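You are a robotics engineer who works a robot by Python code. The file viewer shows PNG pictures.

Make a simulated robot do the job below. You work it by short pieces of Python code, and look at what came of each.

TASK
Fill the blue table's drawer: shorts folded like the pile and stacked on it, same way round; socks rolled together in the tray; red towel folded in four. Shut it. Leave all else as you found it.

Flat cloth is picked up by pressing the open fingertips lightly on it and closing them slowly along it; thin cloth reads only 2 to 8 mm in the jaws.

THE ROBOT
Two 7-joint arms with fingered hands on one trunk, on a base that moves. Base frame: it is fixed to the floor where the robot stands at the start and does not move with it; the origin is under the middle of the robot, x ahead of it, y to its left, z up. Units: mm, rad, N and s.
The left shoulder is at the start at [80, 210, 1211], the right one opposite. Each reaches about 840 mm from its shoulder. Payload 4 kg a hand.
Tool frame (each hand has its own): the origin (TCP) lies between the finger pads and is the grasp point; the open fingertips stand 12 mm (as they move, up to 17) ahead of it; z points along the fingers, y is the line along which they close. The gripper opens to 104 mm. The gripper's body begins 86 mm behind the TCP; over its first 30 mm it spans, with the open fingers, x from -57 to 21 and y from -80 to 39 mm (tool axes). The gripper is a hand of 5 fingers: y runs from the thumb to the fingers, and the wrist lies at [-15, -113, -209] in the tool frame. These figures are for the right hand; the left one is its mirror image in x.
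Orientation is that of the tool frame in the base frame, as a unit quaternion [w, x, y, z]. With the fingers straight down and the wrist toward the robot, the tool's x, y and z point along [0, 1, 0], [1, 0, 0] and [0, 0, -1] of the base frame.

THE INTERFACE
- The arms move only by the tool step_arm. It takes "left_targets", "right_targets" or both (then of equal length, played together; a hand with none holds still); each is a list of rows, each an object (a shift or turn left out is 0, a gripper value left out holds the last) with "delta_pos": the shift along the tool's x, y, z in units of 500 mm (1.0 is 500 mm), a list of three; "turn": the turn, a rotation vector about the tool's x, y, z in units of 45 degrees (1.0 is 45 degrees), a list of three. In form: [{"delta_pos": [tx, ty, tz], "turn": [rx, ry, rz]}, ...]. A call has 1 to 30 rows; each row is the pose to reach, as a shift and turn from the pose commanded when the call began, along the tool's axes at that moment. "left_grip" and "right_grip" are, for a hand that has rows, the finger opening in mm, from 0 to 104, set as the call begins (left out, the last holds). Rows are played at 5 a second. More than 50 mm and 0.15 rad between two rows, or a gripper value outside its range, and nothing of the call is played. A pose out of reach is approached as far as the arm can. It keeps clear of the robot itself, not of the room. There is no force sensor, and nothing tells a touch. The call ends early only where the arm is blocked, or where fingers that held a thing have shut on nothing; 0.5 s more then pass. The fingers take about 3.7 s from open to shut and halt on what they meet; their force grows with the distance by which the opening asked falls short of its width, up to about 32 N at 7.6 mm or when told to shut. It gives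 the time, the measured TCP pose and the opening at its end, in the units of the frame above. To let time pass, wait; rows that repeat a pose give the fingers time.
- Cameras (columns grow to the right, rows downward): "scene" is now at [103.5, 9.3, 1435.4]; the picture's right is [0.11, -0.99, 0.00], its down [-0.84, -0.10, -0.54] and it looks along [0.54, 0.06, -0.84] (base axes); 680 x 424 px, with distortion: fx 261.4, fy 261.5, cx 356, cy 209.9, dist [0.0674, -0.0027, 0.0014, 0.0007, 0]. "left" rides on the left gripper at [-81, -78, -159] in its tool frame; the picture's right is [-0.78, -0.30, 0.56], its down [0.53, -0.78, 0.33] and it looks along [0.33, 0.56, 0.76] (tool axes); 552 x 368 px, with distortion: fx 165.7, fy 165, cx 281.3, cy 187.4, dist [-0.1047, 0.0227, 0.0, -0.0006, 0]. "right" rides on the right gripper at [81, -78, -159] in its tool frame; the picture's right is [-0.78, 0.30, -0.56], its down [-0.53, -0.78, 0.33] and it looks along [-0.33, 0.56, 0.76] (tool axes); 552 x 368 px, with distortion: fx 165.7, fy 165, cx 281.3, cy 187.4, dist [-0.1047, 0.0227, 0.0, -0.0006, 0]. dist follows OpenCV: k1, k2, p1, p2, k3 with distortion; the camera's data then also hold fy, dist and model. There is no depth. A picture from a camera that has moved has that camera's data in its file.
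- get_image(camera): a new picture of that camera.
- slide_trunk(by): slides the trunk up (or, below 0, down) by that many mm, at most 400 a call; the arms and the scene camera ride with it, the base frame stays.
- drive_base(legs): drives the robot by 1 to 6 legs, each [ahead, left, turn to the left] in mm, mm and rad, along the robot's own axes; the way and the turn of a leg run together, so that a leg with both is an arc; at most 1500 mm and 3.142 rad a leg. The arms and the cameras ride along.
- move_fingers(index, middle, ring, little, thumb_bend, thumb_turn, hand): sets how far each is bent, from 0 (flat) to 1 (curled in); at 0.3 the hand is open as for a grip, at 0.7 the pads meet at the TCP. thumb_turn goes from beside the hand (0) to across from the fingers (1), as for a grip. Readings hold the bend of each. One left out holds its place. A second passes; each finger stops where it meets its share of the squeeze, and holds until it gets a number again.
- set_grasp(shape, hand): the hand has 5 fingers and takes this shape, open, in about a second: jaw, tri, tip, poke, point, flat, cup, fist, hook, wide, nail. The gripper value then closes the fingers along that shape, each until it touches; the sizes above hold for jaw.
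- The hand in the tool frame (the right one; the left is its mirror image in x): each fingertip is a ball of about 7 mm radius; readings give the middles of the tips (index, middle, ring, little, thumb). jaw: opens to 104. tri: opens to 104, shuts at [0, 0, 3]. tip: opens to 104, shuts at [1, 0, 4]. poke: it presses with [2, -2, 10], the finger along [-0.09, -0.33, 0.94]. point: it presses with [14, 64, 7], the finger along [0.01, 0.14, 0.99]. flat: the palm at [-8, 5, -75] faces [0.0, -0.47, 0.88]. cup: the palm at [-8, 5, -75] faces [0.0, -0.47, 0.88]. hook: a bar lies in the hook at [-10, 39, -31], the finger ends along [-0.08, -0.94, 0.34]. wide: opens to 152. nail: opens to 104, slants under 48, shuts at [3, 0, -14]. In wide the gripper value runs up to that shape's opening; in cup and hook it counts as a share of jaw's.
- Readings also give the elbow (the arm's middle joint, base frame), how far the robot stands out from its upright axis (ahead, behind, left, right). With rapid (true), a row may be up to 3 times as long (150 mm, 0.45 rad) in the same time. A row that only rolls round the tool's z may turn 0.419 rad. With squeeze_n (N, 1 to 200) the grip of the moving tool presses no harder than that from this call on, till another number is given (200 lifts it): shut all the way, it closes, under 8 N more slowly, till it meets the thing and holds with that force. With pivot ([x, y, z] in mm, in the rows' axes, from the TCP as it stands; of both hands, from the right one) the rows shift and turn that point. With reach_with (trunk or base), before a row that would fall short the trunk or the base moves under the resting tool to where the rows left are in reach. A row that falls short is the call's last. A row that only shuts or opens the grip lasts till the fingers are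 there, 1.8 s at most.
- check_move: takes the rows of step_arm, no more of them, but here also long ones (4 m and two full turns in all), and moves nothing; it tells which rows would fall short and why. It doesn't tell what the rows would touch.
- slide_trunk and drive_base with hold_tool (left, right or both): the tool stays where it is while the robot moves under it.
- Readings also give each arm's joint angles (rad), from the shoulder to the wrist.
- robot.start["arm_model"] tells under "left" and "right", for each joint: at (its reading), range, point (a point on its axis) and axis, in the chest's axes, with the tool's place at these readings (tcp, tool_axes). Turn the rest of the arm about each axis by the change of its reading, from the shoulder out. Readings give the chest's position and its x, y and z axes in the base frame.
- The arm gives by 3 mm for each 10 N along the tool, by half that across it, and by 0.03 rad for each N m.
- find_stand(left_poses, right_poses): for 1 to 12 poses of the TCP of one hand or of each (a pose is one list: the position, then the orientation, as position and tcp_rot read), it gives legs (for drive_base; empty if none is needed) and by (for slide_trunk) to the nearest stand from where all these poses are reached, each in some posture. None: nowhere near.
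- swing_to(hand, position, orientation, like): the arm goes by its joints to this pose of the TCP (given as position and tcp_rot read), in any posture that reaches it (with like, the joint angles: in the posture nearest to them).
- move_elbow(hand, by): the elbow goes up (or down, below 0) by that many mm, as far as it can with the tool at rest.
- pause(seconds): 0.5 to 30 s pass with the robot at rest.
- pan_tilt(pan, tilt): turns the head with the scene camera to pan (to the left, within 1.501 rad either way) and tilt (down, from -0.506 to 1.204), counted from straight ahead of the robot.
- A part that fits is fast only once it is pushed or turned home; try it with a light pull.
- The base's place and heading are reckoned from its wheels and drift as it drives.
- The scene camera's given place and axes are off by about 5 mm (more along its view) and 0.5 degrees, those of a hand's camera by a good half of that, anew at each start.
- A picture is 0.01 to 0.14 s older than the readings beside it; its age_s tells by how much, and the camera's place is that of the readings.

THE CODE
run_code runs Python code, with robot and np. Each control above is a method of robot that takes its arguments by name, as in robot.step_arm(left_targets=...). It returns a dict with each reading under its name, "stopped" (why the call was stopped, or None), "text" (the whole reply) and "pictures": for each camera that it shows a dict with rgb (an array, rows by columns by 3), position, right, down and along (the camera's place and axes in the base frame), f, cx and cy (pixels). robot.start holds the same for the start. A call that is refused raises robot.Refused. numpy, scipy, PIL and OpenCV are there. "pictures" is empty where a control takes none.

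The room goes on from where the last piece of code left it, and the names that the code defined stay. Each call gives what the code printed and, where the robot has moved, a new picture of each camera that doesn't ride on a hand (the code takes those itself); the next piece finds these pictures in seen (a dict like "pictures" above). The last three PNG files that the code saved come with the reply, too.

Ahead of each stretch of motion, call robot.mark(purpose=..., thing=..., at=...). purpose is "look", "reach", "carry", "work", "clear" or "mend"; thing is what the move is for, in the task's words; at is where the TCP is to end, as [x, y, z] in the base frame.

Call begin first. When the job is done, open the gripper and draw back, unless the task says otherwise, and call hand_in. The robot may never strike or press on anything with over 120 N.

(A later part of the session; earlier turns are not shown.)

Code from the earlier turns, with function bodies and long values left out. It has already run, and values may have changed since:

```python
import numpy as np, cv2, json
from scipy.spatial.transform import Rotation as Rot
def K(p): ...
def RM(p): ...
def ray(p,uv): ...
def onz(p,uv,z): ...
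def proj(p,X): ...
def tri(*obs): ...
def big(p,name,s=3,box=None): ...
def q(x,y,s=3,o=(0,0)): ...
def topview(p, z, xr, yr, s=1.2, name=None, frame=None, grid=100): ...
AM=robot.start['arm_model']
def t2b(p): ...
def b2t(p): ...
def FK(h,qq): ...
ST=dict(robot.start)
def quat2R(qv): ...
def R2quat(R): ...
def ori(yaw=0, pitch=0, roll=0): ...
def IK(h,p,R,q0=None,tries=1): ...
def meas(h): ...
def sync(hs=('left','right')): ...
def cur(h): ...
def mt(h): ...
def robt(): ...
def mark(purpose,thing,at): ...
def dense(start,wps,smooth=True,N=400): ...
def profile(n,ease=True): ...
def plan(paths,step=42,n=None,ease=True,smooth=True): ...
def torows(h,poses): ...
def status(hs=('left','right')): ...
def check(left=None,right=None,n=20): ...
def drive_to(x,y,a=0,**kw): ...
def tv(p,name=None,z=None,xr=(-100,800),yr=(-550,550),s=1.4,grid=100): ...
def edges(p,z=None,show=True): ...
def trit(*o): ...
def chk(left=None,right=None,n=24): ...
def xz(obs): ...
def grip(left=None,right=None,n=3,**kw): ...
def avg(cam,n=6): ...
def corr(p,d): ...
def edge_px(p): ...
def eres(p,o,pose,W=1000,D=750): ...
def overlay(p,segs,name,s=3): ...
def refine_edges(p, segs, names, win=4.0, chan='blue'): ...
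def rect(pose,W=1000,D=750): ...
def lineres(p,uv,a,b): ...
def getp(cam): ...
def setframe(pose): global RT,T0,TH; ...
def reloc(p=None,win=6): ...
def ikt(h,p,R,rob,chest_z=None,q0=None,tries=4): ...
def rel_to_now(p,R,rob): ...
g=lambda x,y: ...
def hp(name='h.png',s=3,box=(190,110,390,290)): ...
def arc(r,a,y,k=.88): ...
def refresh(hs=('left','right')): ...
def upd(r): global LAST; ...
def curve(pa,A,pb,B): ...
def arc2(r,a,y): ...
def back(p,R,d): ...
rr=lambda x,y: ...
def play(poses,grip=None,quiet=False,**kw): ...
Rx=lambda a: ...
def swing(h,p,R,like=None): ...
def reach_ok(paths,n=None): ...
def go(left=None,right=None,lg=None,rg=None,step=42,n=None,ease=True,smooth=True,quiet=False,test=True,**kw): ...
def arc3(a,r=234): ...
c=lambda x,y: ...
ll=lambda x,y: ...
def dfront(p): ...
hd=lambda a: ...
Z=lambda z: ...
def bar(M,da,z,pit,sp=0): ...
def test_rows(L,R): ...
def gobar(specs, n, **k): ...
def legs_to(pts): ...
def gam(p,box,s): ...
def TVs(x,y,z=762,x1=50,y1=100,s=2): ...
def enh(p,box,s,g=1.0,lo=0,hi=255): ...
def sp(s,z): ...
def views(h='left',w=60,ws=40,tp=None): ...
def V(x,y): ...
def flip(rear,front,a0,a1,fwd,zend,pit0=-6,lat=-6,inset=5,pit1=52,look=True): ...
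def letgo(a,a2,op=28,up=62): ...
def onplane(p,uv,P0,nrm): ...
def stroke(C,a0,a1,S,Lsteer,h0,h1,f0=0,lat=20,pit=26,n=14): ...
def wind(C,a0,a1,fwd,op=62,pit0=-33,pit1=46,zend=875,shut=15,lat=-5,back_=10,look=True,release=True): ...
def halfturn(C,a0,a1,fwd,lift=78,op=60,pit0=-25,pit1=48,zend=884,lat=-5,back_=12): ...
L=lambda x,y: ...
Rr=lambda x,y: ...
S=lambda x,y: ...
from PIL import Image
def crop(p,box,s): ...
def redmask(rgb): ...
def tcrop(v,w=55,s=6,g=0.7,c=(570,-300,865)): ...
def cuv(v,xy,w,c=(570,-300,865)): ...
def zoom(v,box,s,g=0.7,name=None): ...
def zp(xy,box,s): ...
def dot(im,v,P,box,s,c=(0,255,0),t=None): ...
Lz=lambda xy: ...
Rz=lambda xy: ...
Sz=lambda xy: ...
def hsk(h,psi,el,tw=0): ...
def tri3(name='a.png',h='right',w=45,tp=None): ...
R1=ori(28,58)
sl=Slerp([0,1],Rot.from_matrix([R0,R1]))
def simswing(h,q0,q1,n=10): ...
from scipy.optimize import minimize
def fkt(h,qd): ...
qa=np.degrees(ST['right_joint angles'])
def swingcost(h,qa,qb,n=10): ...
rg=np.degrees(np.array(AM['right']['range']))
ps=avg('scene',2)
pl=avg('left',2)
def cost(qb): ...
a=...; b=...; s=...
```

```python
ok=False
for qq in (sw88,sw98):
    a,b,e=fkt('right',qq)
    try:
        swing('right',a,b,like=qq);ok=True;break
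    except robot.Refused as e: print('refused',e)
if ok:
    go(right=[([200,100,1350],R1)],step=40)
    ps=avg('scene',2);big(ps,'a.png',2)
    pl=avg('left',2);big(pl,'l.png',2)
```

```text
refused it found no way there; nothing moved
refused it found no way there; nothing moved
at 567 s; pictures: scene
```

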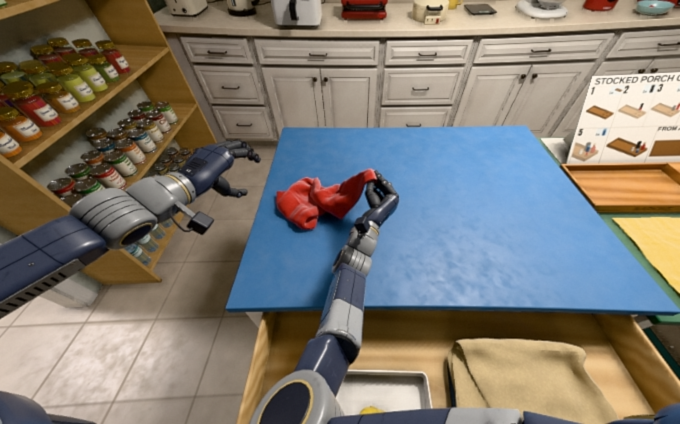

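```python
def chk(paths,n=30):
    ps=plan(paths,n=n,ease=False)
    r=robot.check_move(**{h+'_targets':torows(h,ps[h]) for h in ps})
    if 'every row is in reach' in r['text']: return 'OK'
    t=' | '.join(l for l in r['text'].split('\n') if 'fingertips' not in l);i=t.find('(row');return t[i:i+110]
for y1,x1,z1,f in ((20,240,1010,0),(-60,240,1020,0),(-60,240,1020,.3),(-130,230,1030,0),(-130,230,1030,.4),(-30,180,1000,.3),(-200,230,1050,.3),(30,180,980,.5)):
    print(y1,x1,z1,f,chk({'right':[([x1,y1,z1],sl(f).as_matrix()),([220,y1*.6+10,1180],sl(.85).as_matrix()),([200,100,1350],R1)]}))
```

```text
20 240 1010 0 (row 16: joint 1 at its end (1 is at the shoulder); short by 12.0 mm and 0.087 rad; another posture of the arm
-60 240 1020 0 (row 12: joint 1 at its end (1 is at the shoulder); short by 8.0 mm and 0.087 rad; another posture of the arm 
-60 240 1020 0.3 (row 8: joint 1 at its end (1 is at the shoulder); short by 15.0 mm and 0.052 rad; another posture of the arm 
-130 230 1030 0 (row 8: joint 1, 5 at its end (1 is at the shoulder); short by 34.0 mm and 0.0 rad; another posture of the arm
-130 230 1030 0.4 (row 8: joint 1 at its end (1 is at the shoulder); short by 28.0 mm and 0.07 rad; another posture of the arm r
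-30 180 1000 0.3 OK
-200 230 1050 0.3 (row 7: joint 1, 5 at its end (1 is at the shoulder); short by 33.0 mm and 0.035 rad; another posture of the a
30 180 980 0.5 OK
at 567 s; pictures: scene
```

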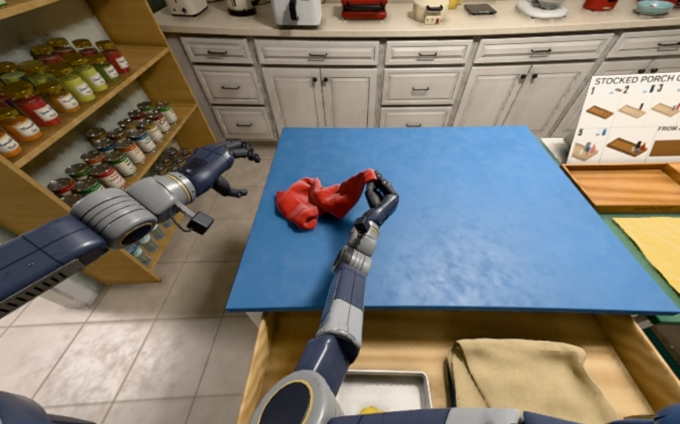

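```python
pth=[([175,30,982],sl(.5).as_matrix()),([215,28,1180],sl(.85).as_matrix()),([200,100,1350],R1)]
go(right=pth,step=40)
ps=avg('scene',2);big(ps,'a.png',2)
pl=avg('left',2);big(pl,'l.png',2)
```

```text
right at [ 199.9  101.3 1350.8] err [-0.1  1.3  0.8] ang 0.2 open 0.0 elbow [ -41. -162. 1101.] q [ 32.  72. -30. 111.  45. -64.  20.]
at 572 s; pictures: scene, a.png, l.png
```

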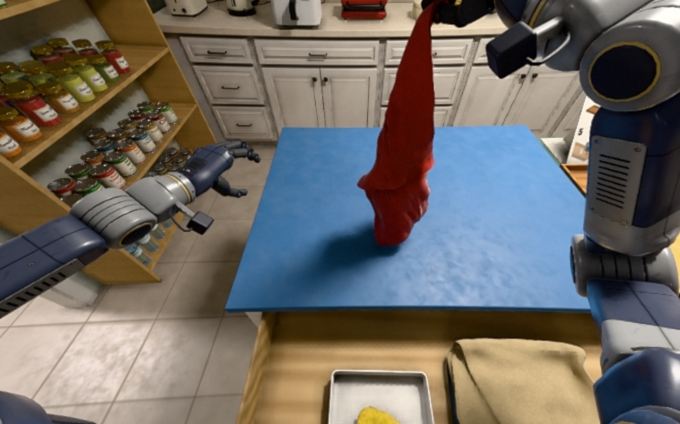

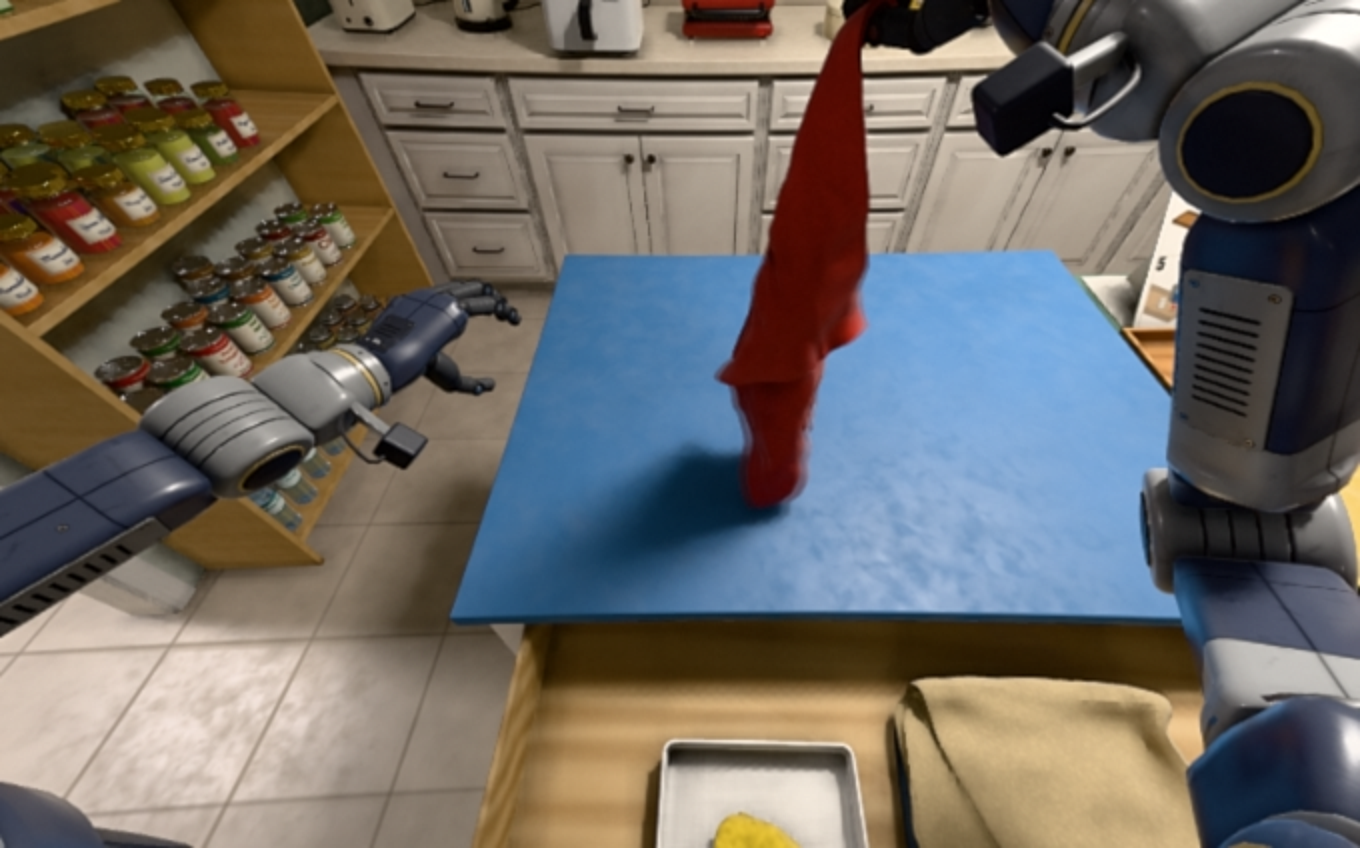

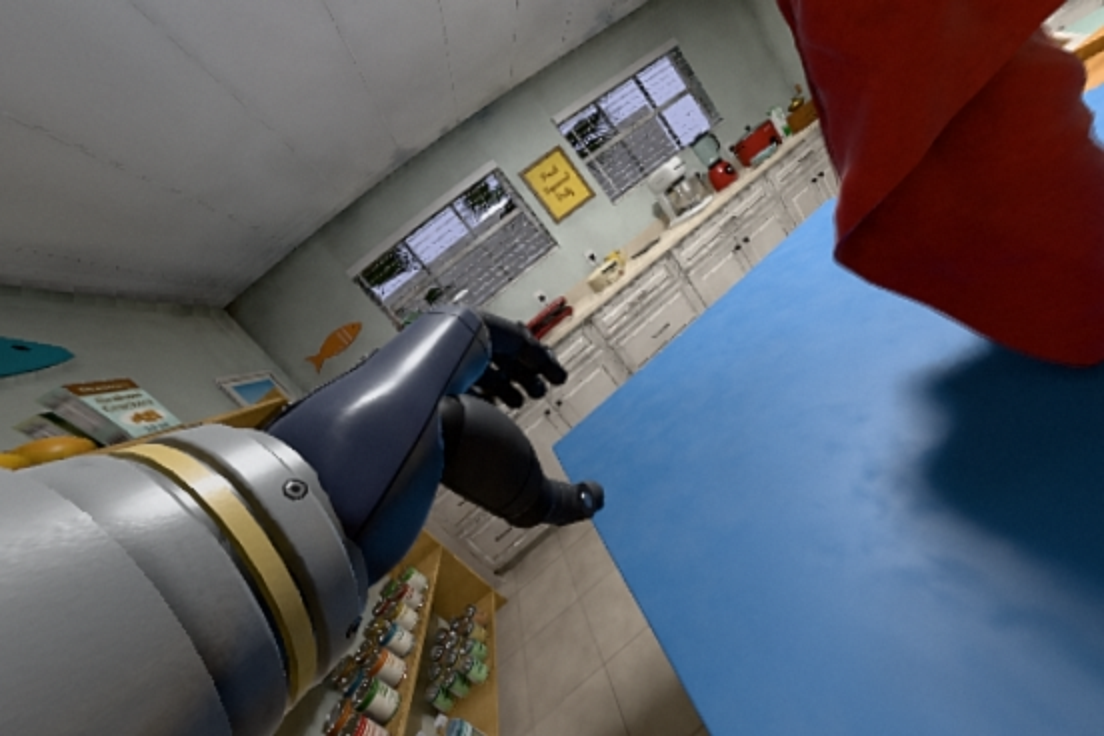

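```python
import time
time.sleep(2)
ps=avg('scene',3);pl=avg('left',3);pr=avg('right',3)
bs=(335,0,465,270);zoom(ps,bs,4,0.5,'a.png')
zoom(pl,(276,0,552,220),4,0.5,'l.png');zoom(pr,(0,0,552,368),2,0.6,'r.png')
```

```text
at 575 s; pictures: a.png, l.png, r.png
```

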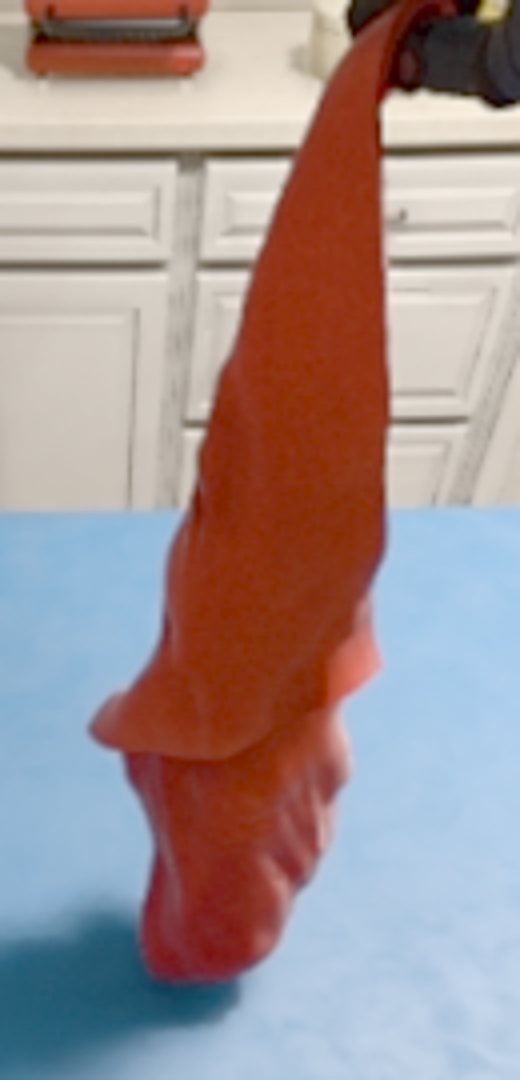

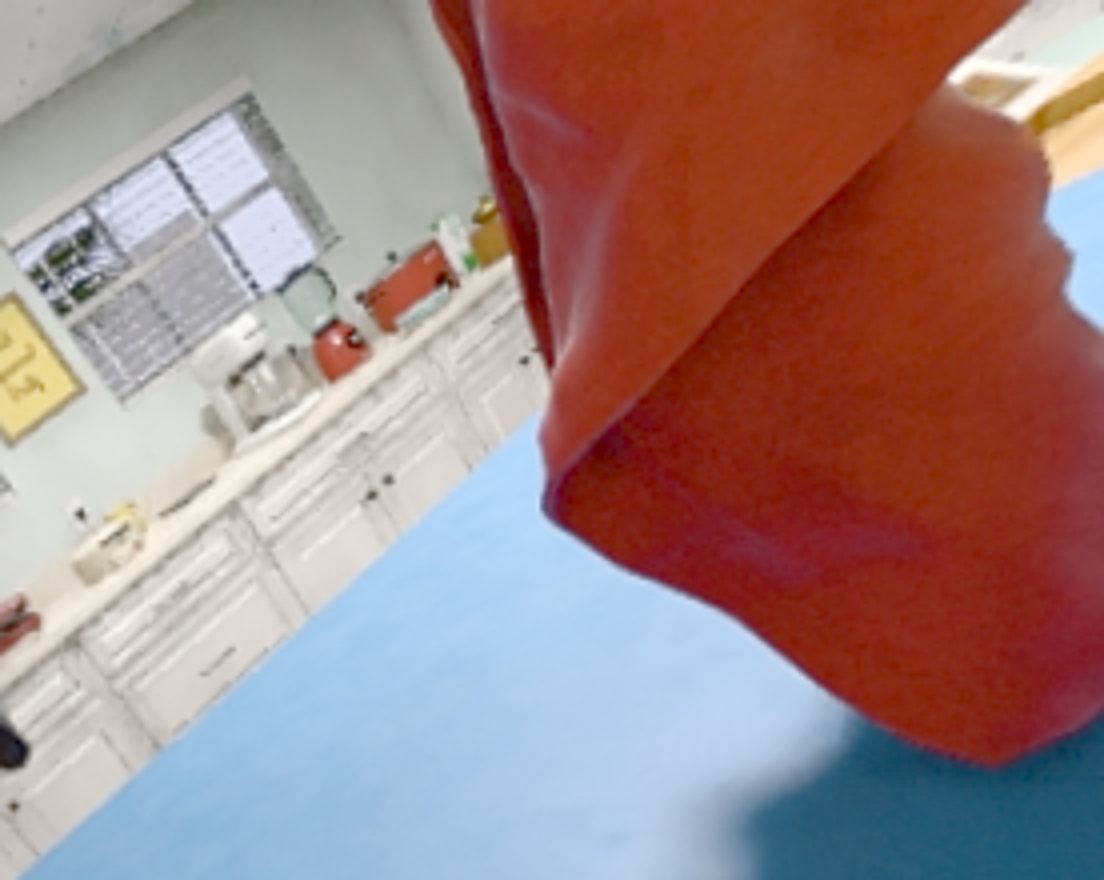

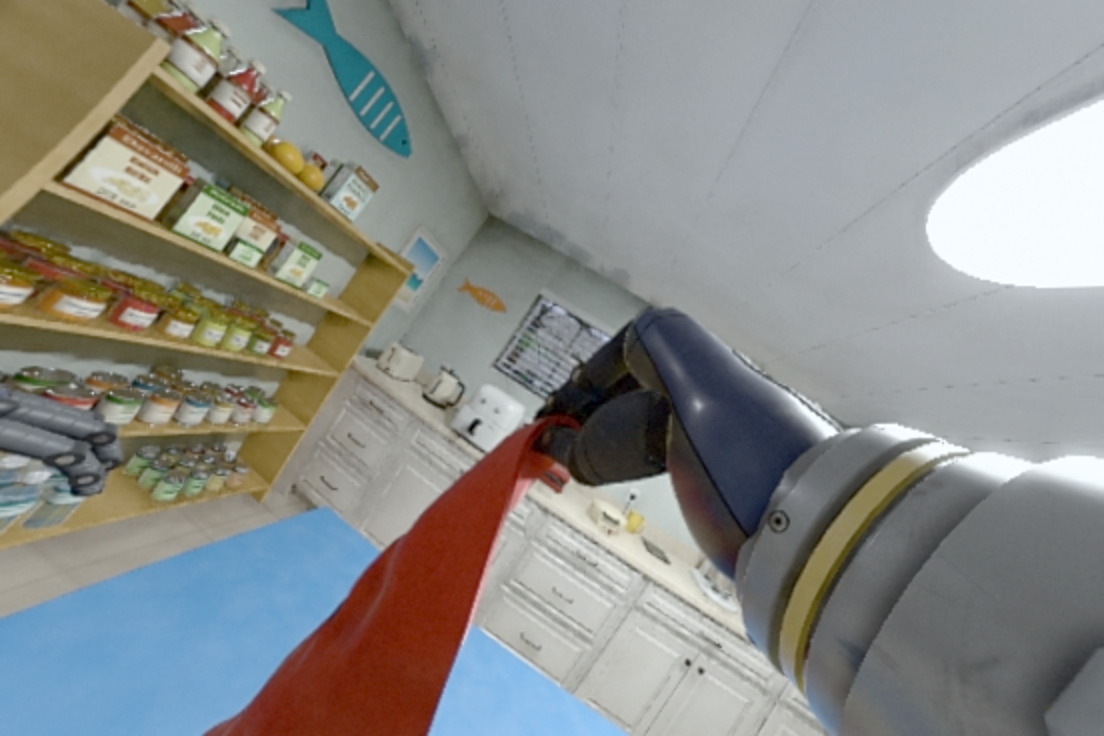

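```python
bl=(276,0,552,220)
Lz=lambda xy:(pl,zp(xy,bl,4)); Sz=lambda xy:(ps,zp(xy,bs,4)); Rz=lambda xy:(pr,zp(xy,(0,0),2))
print(b2t(pl['position']),b2t(ps['position']))
print('left tip',trit(Lz((545,510)),Sz((90,735))))
print('bottom',trit(Lz((995,767)),Sz((160,980))))
def epi(a,curve):
    c=np.array(curve[1],float);t=np.linspace(0,len(c)-1,120);pts=np.c_[np.interp(t,range(len(c)),c[:,0]),np.interp(t,range(len(c)),c[:,1])]
    o=[(trit(a,curve[0](p_)),p_) for p_ in pts];b=min(o,key=lambda r:r[0][1][0]);return b[0][0].round(),b[0][1],b[1].round()
edgeL=(Lz,[(545,505),(640,400),(740,290),(850,180),(945,80),(1025,0)])
for xy in ((120,748),(170,756),(230,756),(275,725),(330,660),(385,550)): print(xy,epi(Sz(xy),edgeL))
edgeR=(Rz,[(520,480),(490,550),(470,625),(432,735)])
for xy in ((380,150),(385,300),(388,420)): print(xy,epi(Sz(xy),edgeR))
zoom(ps,(350,110,450,255),7,0.42,'a.png')
```

```text
[  34.4  435.4 1119.3] [-230.8  205.  1446.2]
left tip (array([ 235.4,  197.6, 1008.5]), [1.3, 1.3])
bottom (array([167.1, 149.2, 842.9]), [1.0, 1.0])
(120, 748) (array([ 187.,  181., 1042.]), [0.0, 0.0], array([674., 362.]))
(170, 756) (array([ 165.,  156., 1058.]), [0.0, 0.0], array([811., 219.]))
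(230, 756) (array([ 150.,  127., 1072.]), [0.1, 0.1], array([1018.,    7.]))
(275, 725) (array([ 220.,   90., 1028.]), [0.0, 0.0], array([729., 302.]))
(330, 660) (array([396.,  11., 928.]), [2.8, 2.8], array([545., 505.]))
(385, 550) (array([469., -45., 931.]), [40.2, 40.2], array([545., 505.]))
(380, 150) (array([ 182.,  102., 1322.]), [2.2, 2.2], array([520., 480.]))
(385, 300) (array([ 166.,   94., 1284.]), [0.1, 0.1], array([488., 556.]))
(388, 420) (array([ 173.,   80., 1236.]), [0.1, 0.1], array([465., 641.]))
at 575 s; pictures: a.png
```

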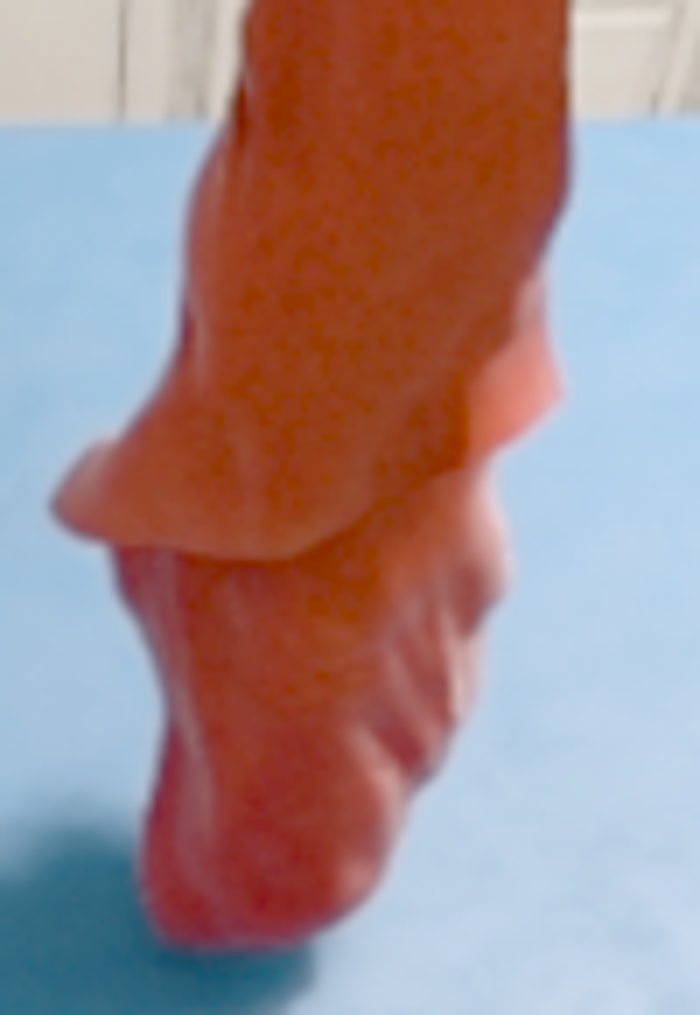

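```python
def favg(cam,n):
    L=[getp(cam) for _ in range(n)];v=dict(L[-1]);v['f32']=np.mean([x['rgb'].astype(float) for x in L],0);v['rgb']=v['f32'].round().astype(np.uint8);return v
def redc(v,box,s,name=None,lo=None,hi=None):
    a=v.get('f32',v['rgb'].astype(float));x0,y0,x1,y1=box
    c=a[max(y0,0):y1,max(x0,0):x1];m=redmask(c+3);r=c[...,0]
    lo=np.percentile(r[m],1) if lo is None else lo;hi=np.percentile(r[m],97) if hi is None else hi
    g=np.clip((r-lo)/(hi-lo),0,1)**.8*255
    out=np.where(m[...,None],g[...,None]*np.array([1,.92,.85]),c*.45+np.array([0,20,50]))
    im=cv2.resize(out.astype('f4'),None,fx=s,fy=s,interpolation=cv2.INTER_CUBIC)
    im=Image.fromarray(np.clip(im,0,255).astype(np.uint8))
    if name: im.save(name)
    return im
ps=favg('scene',12)
redc(ps,(345,0,455,255),5,'a.png')
pr=favg('right',6);redc(pr,(80,190,320,368),5,'r.png')
```

```text
at 578 s; pictures: a.png, r.png
```

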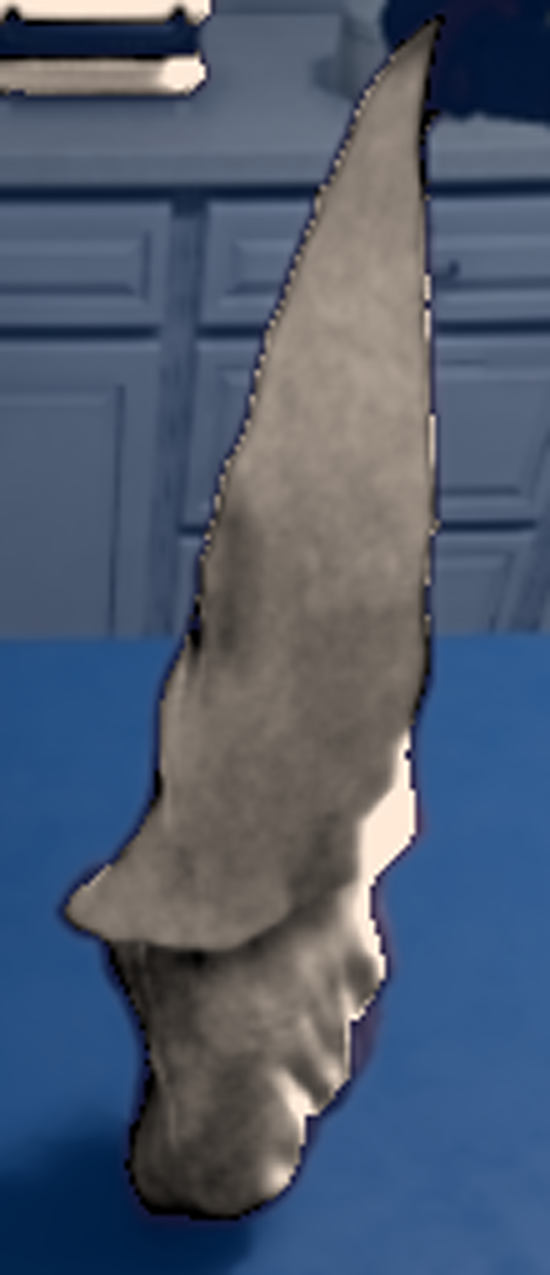

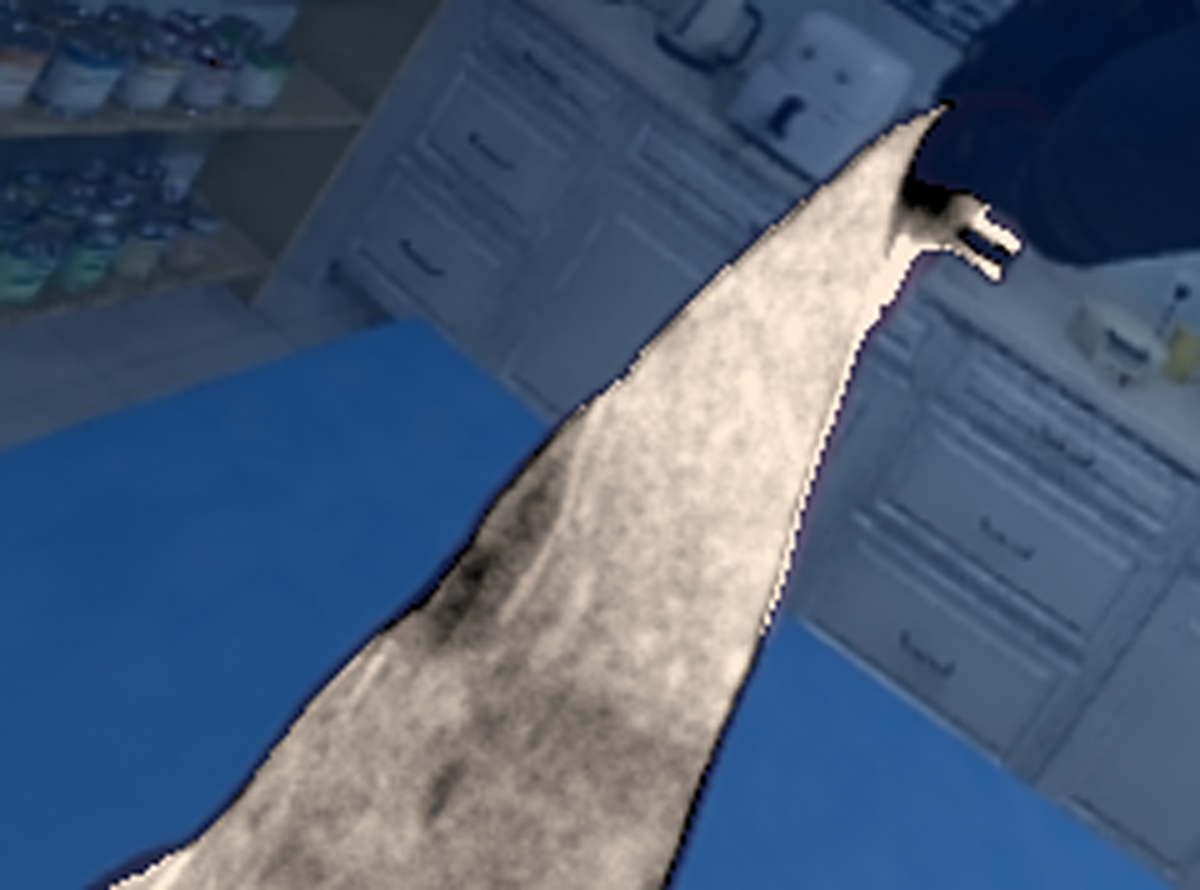

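```python
qn=np.array(ST['right_joint angles'])
for yw,pt in ((-15,0),(-25,10),(-35,20),(0,-10)):
    for P in ([180,60,1380],[150,100,1380]):
        print(yw,pt,P,*ikt('right',P,ori(yw,pt),robt(),q0=qn,tries=1),chk({'right':[(P,ori(yw,pt))]}))
    print('   +150',*ikt('right',[200,100,1390],ori(yw,pt),robt(),1361,q0=qn,tries=1))
```

```text
-15 0 [180, 60, 1380] [  21.  123.  -51.   59.   68. -114.   46.] 13.1 [ -39. -117. 1362.] (row 25: the arm would meet the robot's body; short by 3.0 mm and 0.087 rad; the last pose is in reach with th
-15 0 [150, 100, 1380] [  21.  123.  -50.   67.   72. -114.   55.] 27.6 [ -39. -117. 1362.] (row 23: the arm would meet the robot's body; short by 3.0 mm and 0.07 rad; the last pose is in reach with the
   +150 [  17.  103.  -54.   77.   56. -114.   59.] 0.0 [   3. -110. 1418.]
-25 10 [180, 60, 1380] [  22.  123.  -54.   68.   61. -114.   58.] 15.5 [ -41. -121. 1363.] OK
-25 10 [150, 100, 1380] [  22.  123.  -53.   75.   64. -114.   65.] 34.6 [ -40. -119. 1362.] (row 29: the arm would meet the robot's body; short by 4.0 mm and 0.087 rad; the last pose is in reach with th
   +150 [  17.  107.  -63.   83.   53. -114.   73.] 0.0 [  -3. -112. 1440.]
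-35 20 [180, 60, 1380] [  22.  123.  -59.   76.   53. -114.   67.] 27.1 [ -42. -121. 1364.] OK
-35 20 [150, 100, 1380] [  21.  123.  -57.   82.   56. -114.   73.] 49.9 [ -40. -117. 1363.] OK
   +150 [  15.  115.  -77.   85.   55. -114.   89.] 0.0 [ -14.  -98. 1484.]
0 -10 [180, 60, 1380] [  20.  123.  -50.   48.   75. -114.   29.] 17.2 [ -35. -109. 1362.] (row 24: the arm would meet the robot's body; short by 3.0 mm and 0.07 rad; the last pose is in reach with the
0 -10 [150, 100, 1380] [  20.  123.  -50.   57.   80. -114.   39.] 25.9 [ -36. -110. 1362.] (row 23: the arm would meet the robot's body; short by 3.0 mm and 0.07 rad; the last pose is in reach with the
   +150 [  16.  103.  -50.   67.   64. -113.   40.] 0.0 [   5. -106. 1416.]
at 578 s; pictures: scene
```

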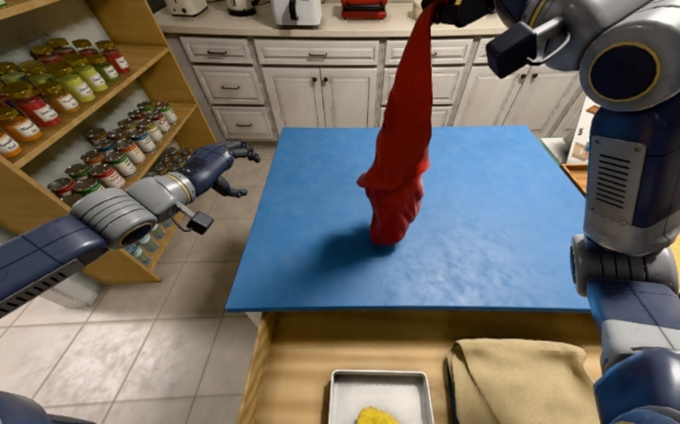

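```python
mark('work','red towel',[200,90,1420])
upd(robot.slide_trunk(by=200)); sync()
go(right=[([200,90,1425],ori(-15,12))],step=30)
time.sleep(2.5)
ps=favg('scene',6);big(ps,'a.png',2)
pl=avg('left',2);big(pl,'l.png',2)
```

```text
right at [ 199.1   90.8 1426.2] err [-0.9  0.8  1.2] ang 0.3 open 0.0 elbow [   3. -124. 1431.] q [  20.   96.  -52.   92.   44. -114.   61.]
at 586 s; pictures: scene, a.png, l.png
```

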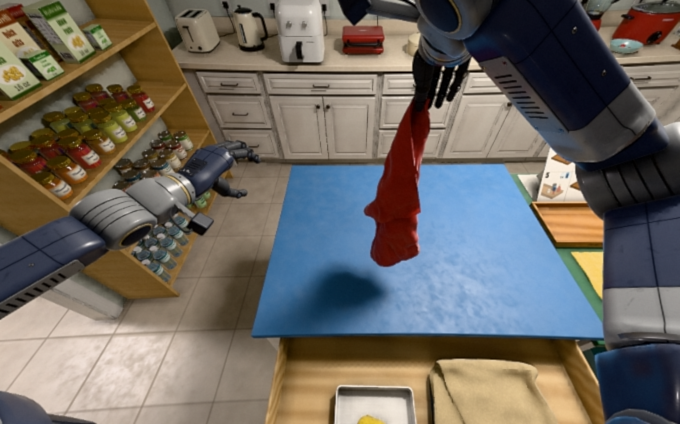

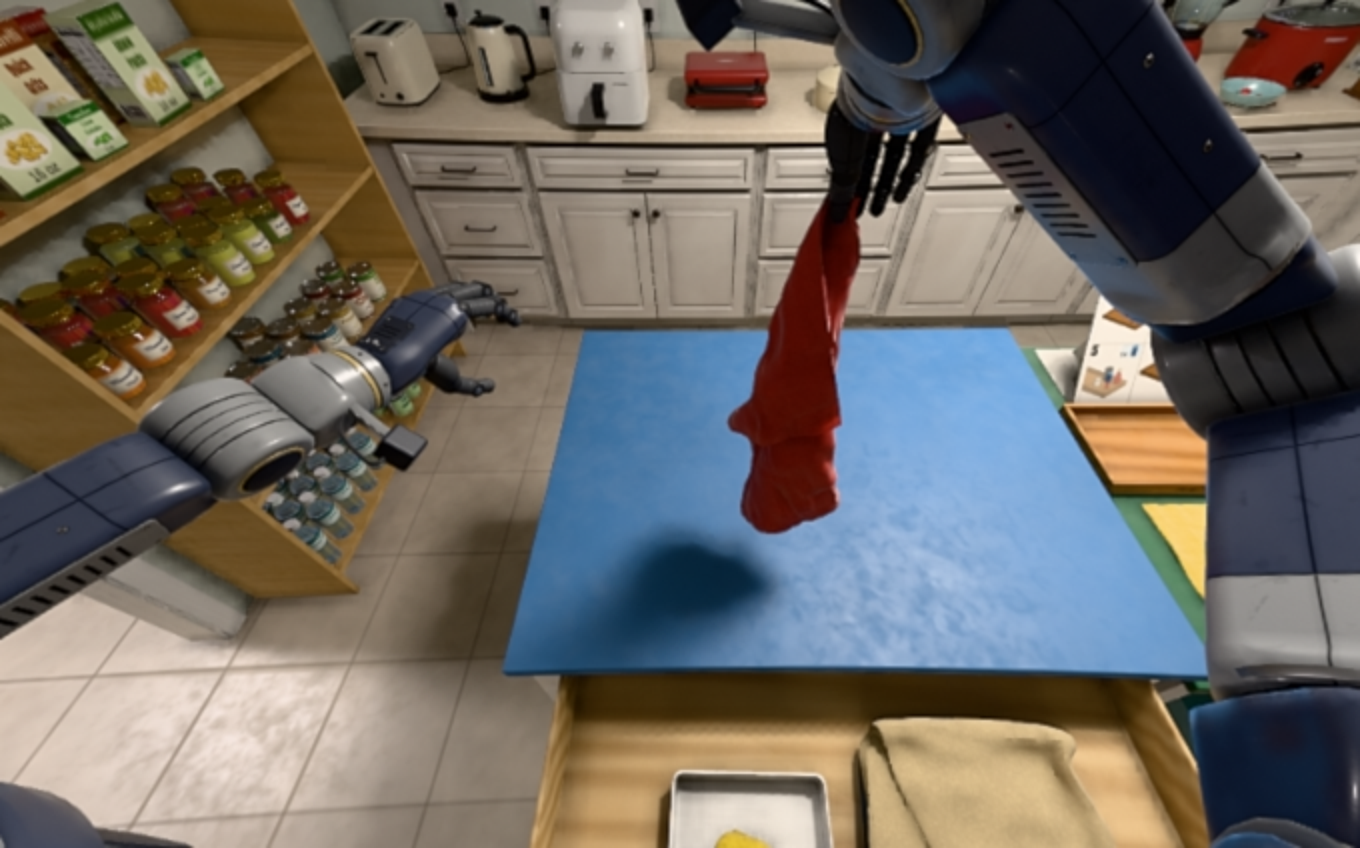

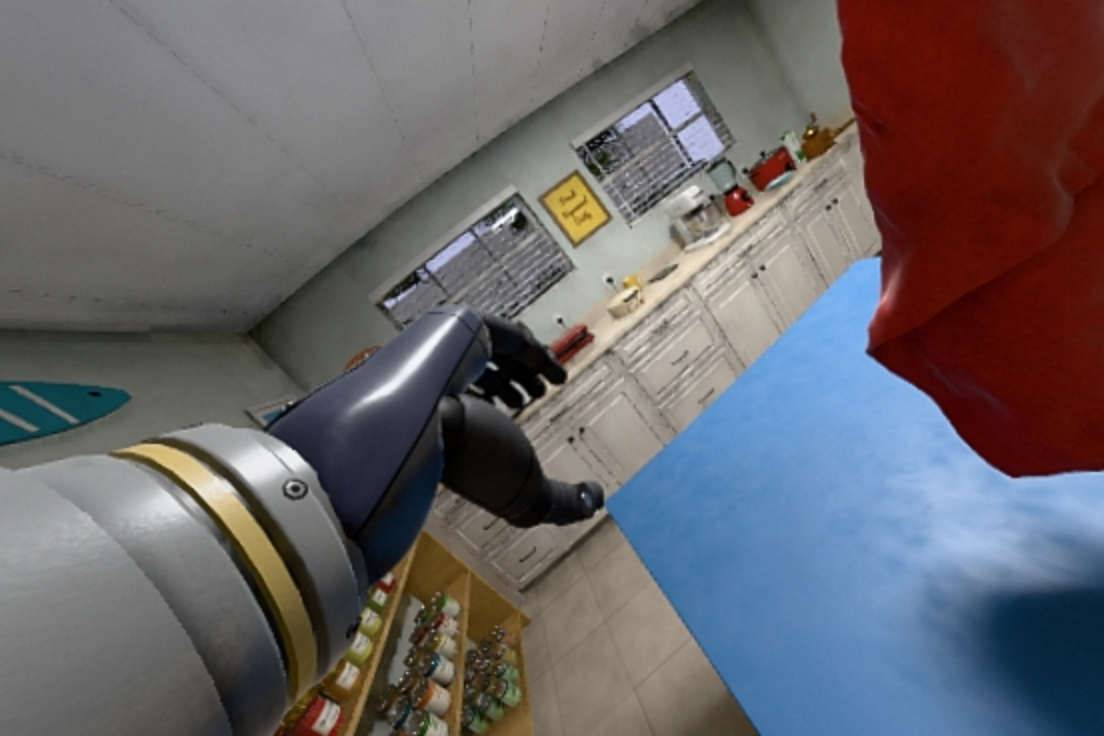

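```python
ps=favg('scene',8);pr=favg('right',5);pl=favg('left',4)
bs=(350,85,450,275);zoom(ps,bs,6,0.45,'a.png')
br=(180,130,380,330);zoom(pr,br,5,0.5,'r.png')
bl=(400,0,552,260);zoom(pl,bl,4,0.5,'l.png')
```

```text
at 586 s; pictures: a.png, r.png, l.png
```

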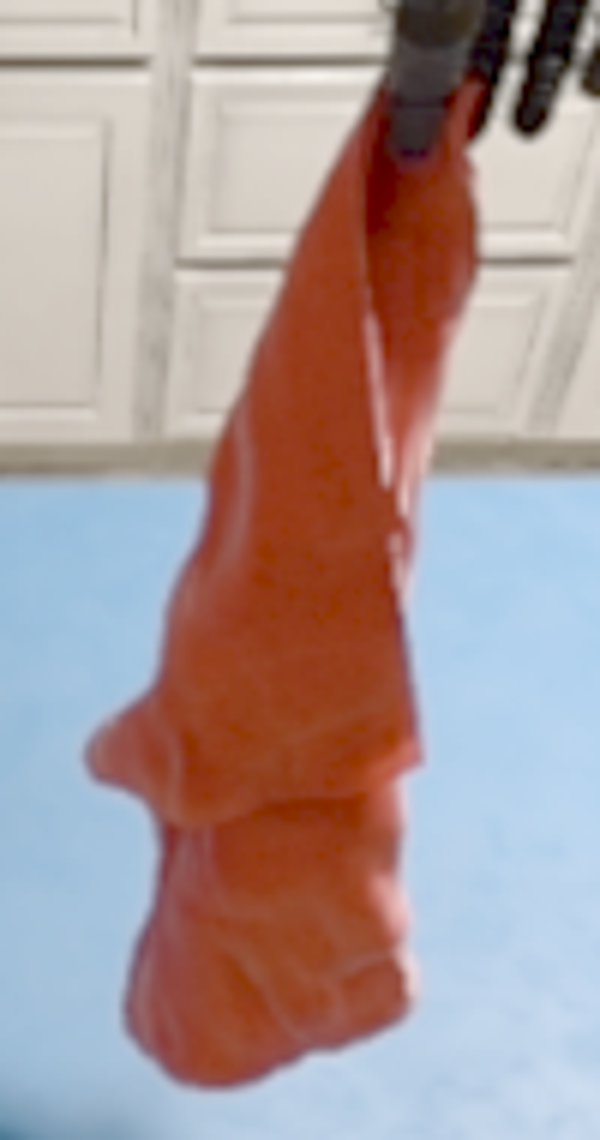

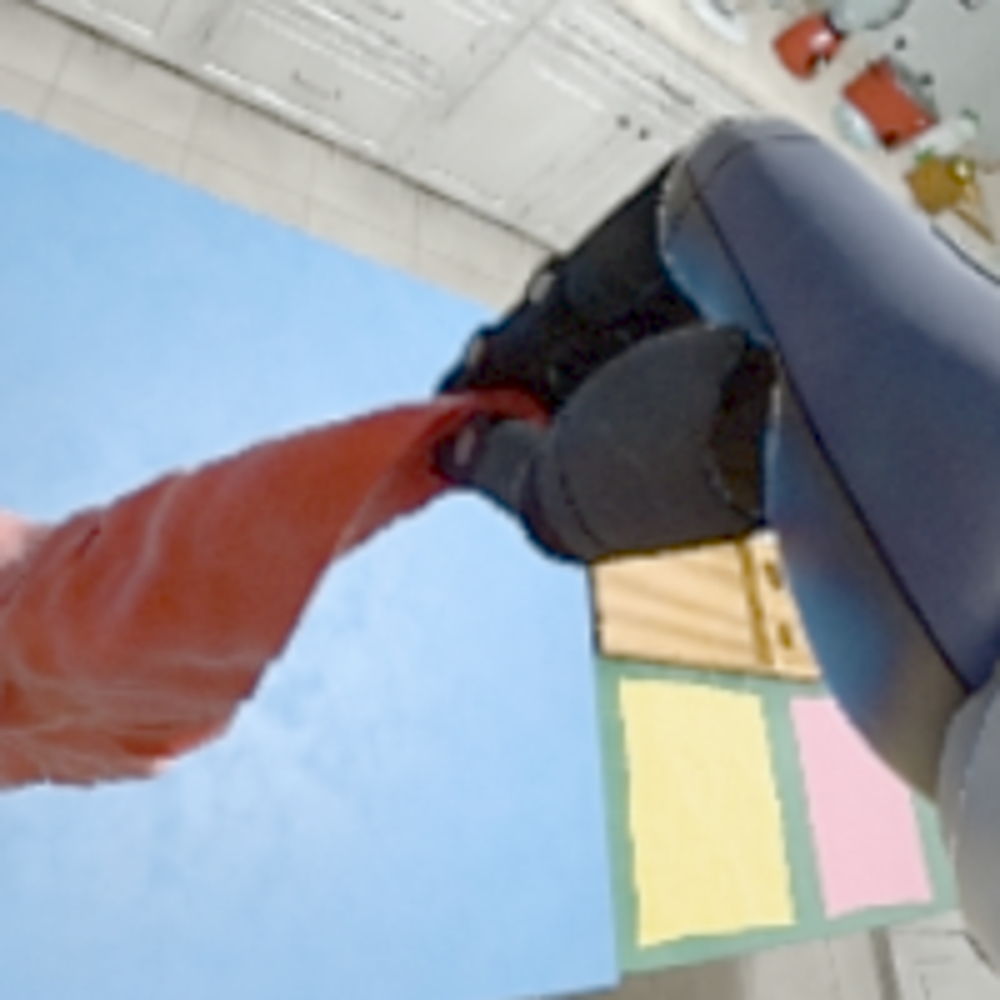

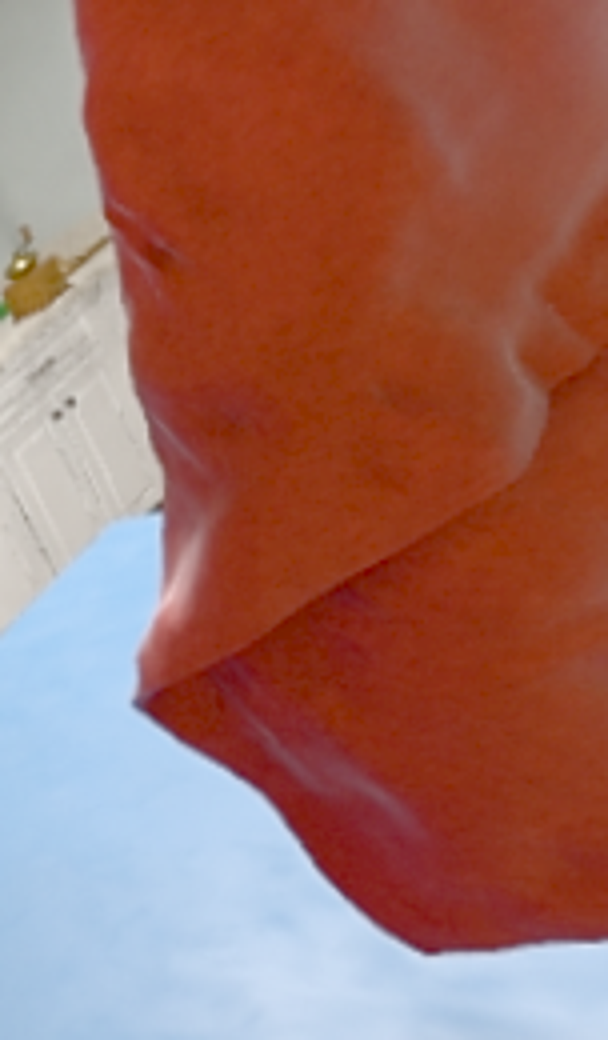

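```python
Lz=lambda xy:(pl,zp(xy,bl,4)); Sz=lambda xy:(ps,zp(xy,bs,6)); Rz=lambda xy:(pr,zp(xy,br,5))
edgeR=(Rz,[(440,430),(380,480),(335,560),(285,650),(250,695),(230,725),(170,768),(90,785),(0,785)])
for xy in ((362,170),(368,300),(385,480),(405,620),(420,765)): print(xy,epi(Sz(xy),edgeR))
edgeL=(Lz,[(138,703),(250,640),(400,555),(525,475),(548,392),(605,350)])
for xy in ((88,765),(130,790),(175,825),(230,815),(280,800)): print(xy,epi(Sz(xy),edgeL))
print('bottom',trit(Lz((428,952)),Sz((150,1055))))
redc(pr,(140,190,300,320),7,'r.png'); redc(ps,(355,150,435,275),9,'a.png')
```

```text
(362, 170) (array([ 191.,  109., 1414.]), [0.1, 0.1], array([396., 467.]))
(368, 300) (array([ 184.,  102., 1376.]), [0.2, 0.2], array([343., 545.]))
(385, 480) (array([ 171.,   89., 1318.]), [0.0, 0.0], array([287., 646.]))
(405, 620) (array([ 171.,   71., 1255.]), [0.1, 0.1], array([258., 684.]))
(420, 765) (array([ 166.,   52., 1181.]), [0.0, 0.0], array([227., 727.]))
(88, 765) (array([ 225.,  178., 1112.]), [0.0, 0.0], array([194., 671.]))
(130, 790) (array([ 203.,  161., 1121.]), [0.1, 0.1], array([276., 625.]))
(175, 825) (array([ 163.,  146., 1148.]), [0.0, 0.0], array([455., 520.]))
(230, 815) (array([ 192.,  118., 1117.]), [0.1, 0.1], array([384., 564.]))
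(280, 800) (array([ 229.,   88., 1082.]), [0.0, 0.0], array([321., 600.]))
bottom (array([205.7, 138.7, 899.2]), [4.2, 4.2])
at 586 s; pictures: r.png, a.png
```

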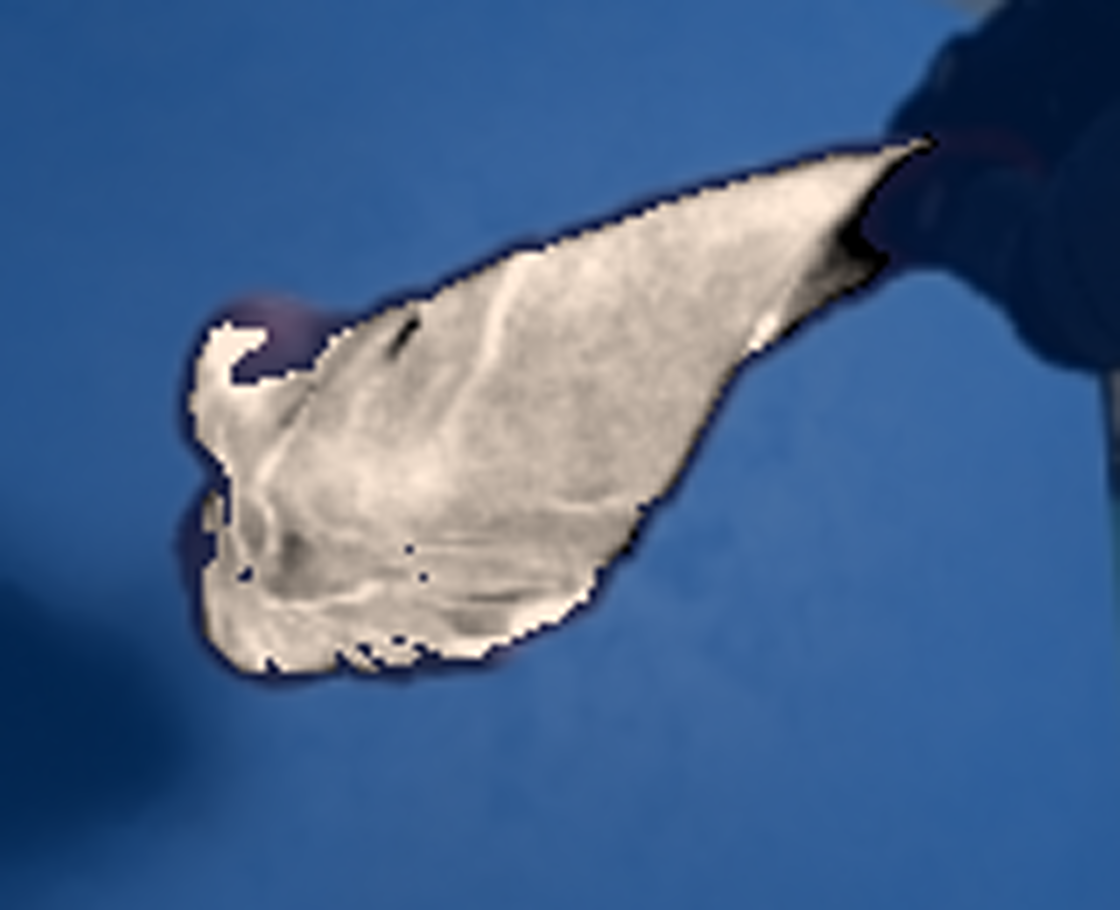

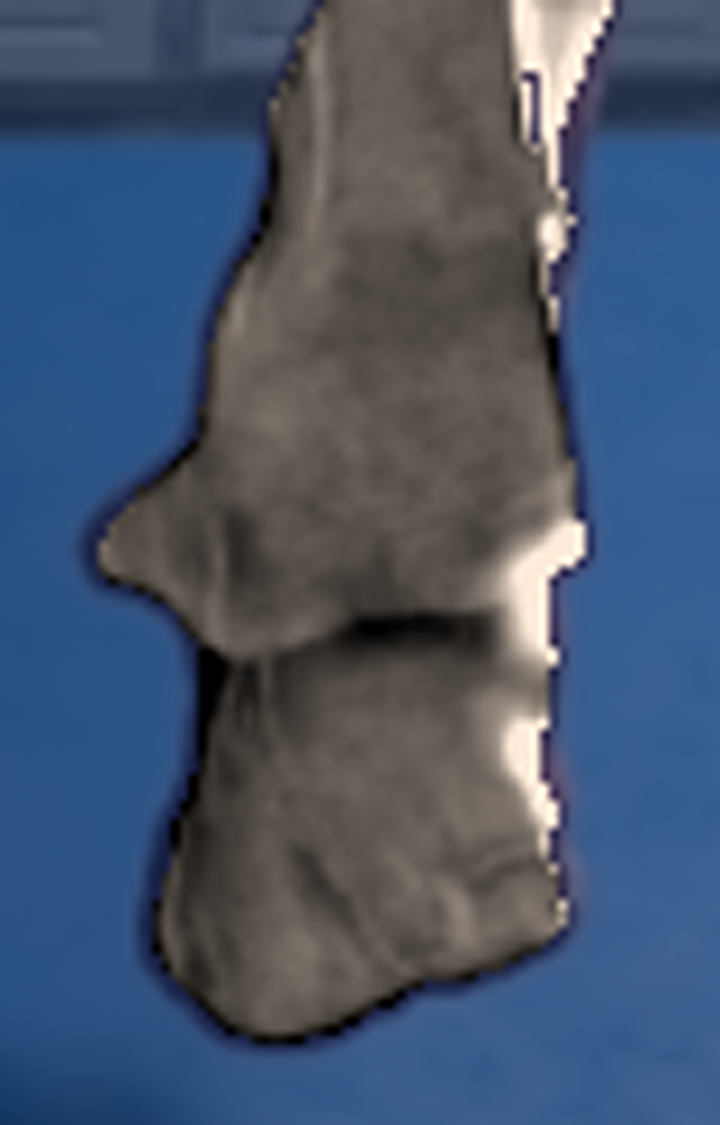

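```python
def under(t,phi,yaw=0):
    t,ph=np.radians([t,phi]);d=np.array([0,np.sin(ph),np.cos(ph)]);ex=np.array([1.,0,0])
    z=np.cos(t)*ex+np.sin(t)*d;y=-np.sin(t)*ex+np.cos(t)*d
    return Rot.from_euler('z',yaw,degrees=True).as_matrix()@np.c_[np.cross(y,z),y,z]
ql=np.array(ST['left_joint angles']);print(np.degrees(ql).round(),ST['chest position'])
for P in ([166,75,1198],[166,200,1250],[200,230,1330]):
    for t,phi in ((40,0),(40,30),(50,0)):
        print(P,t,phi,*ikt('left',P,under(t,phi),robt(),q0=np.radians([20,30,-20,90,-60,60,60]),tries=1),chk({'left':[(back(P,under(t,phi),70),under(t,phi)),(P,under(t,phi))]}))
```

```text
[ 81.  79. -99. 109.  46. -10.  31.] [110.0, 414.7, 1410.4]
[166, 75, 1198] 40 0 [-44.  44.  12.   5.  -0. 114. -37.] 29.5 [-127.  277. 1181.] (row 24: joint 6 at its end (1 is at the shoulder); short by 4.0 mm and 0.052 rad; the last pose is in reach w
[166, 75, 1198] 40 30 [-59.  47.  47.  12.  -0. 114. -21.] 70.4 [-168.  227. 1198.] (row 21: joint 6 at its end (1 is at the shoulder); short by 3.0 mm and 0.035 rad; the last pose is in reach w
[166, 75, 1198] 50 0 [-40.  42.   4.   9.  -0. 114. -39.] 52.6 [-122.  293. 1175.] (row 22: joint 6 at its end (1 is at the shoulder); short by 6.0 mm and 0.07 rad; the last pose is in reach wi
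[166, 200, 1250] 40 0 [-18.  27. -24.  40.  20. 104. -34.] 0.0 [-145.  385. 1135.] OK
[166, 200, 1250] 40 30 [-56.  42.  52.  29.  -0. 114. -12.] 11.1 [-171.  247. 1180.] (row 25: joint 6 at its end (1 is at the shoulder); short by 1.0 mm and 0.052 rad; the last pose is in reach w
[166, 200, 1250] 50 0 [-28.  33.   3.  28.  -0. 114. -27.] 8.4 [-133.  345. 1148.] (row 26: joint 6 at its end (1 is at the shoulder); short by 2.0 mm and 0.087 rad; the last pose is in reach w
[200, 230, 1330] 40 0 [-24.  26.   2.  56.   5.  86. -24.] 0.0 [-161.  368. 1132.] OK
[200, 230, 1330] 40 30 [-45.  40.  22.  41.  19. 103. -21.] 0.0 [-144.  285. 1168.] OK
[200, 230, 1330] 50 0 [-23.  34.   5.  41.  -1. 102. -21.] 0.0 [-123.  352. 1152.] OK
at 586 s; pictures: scene
```

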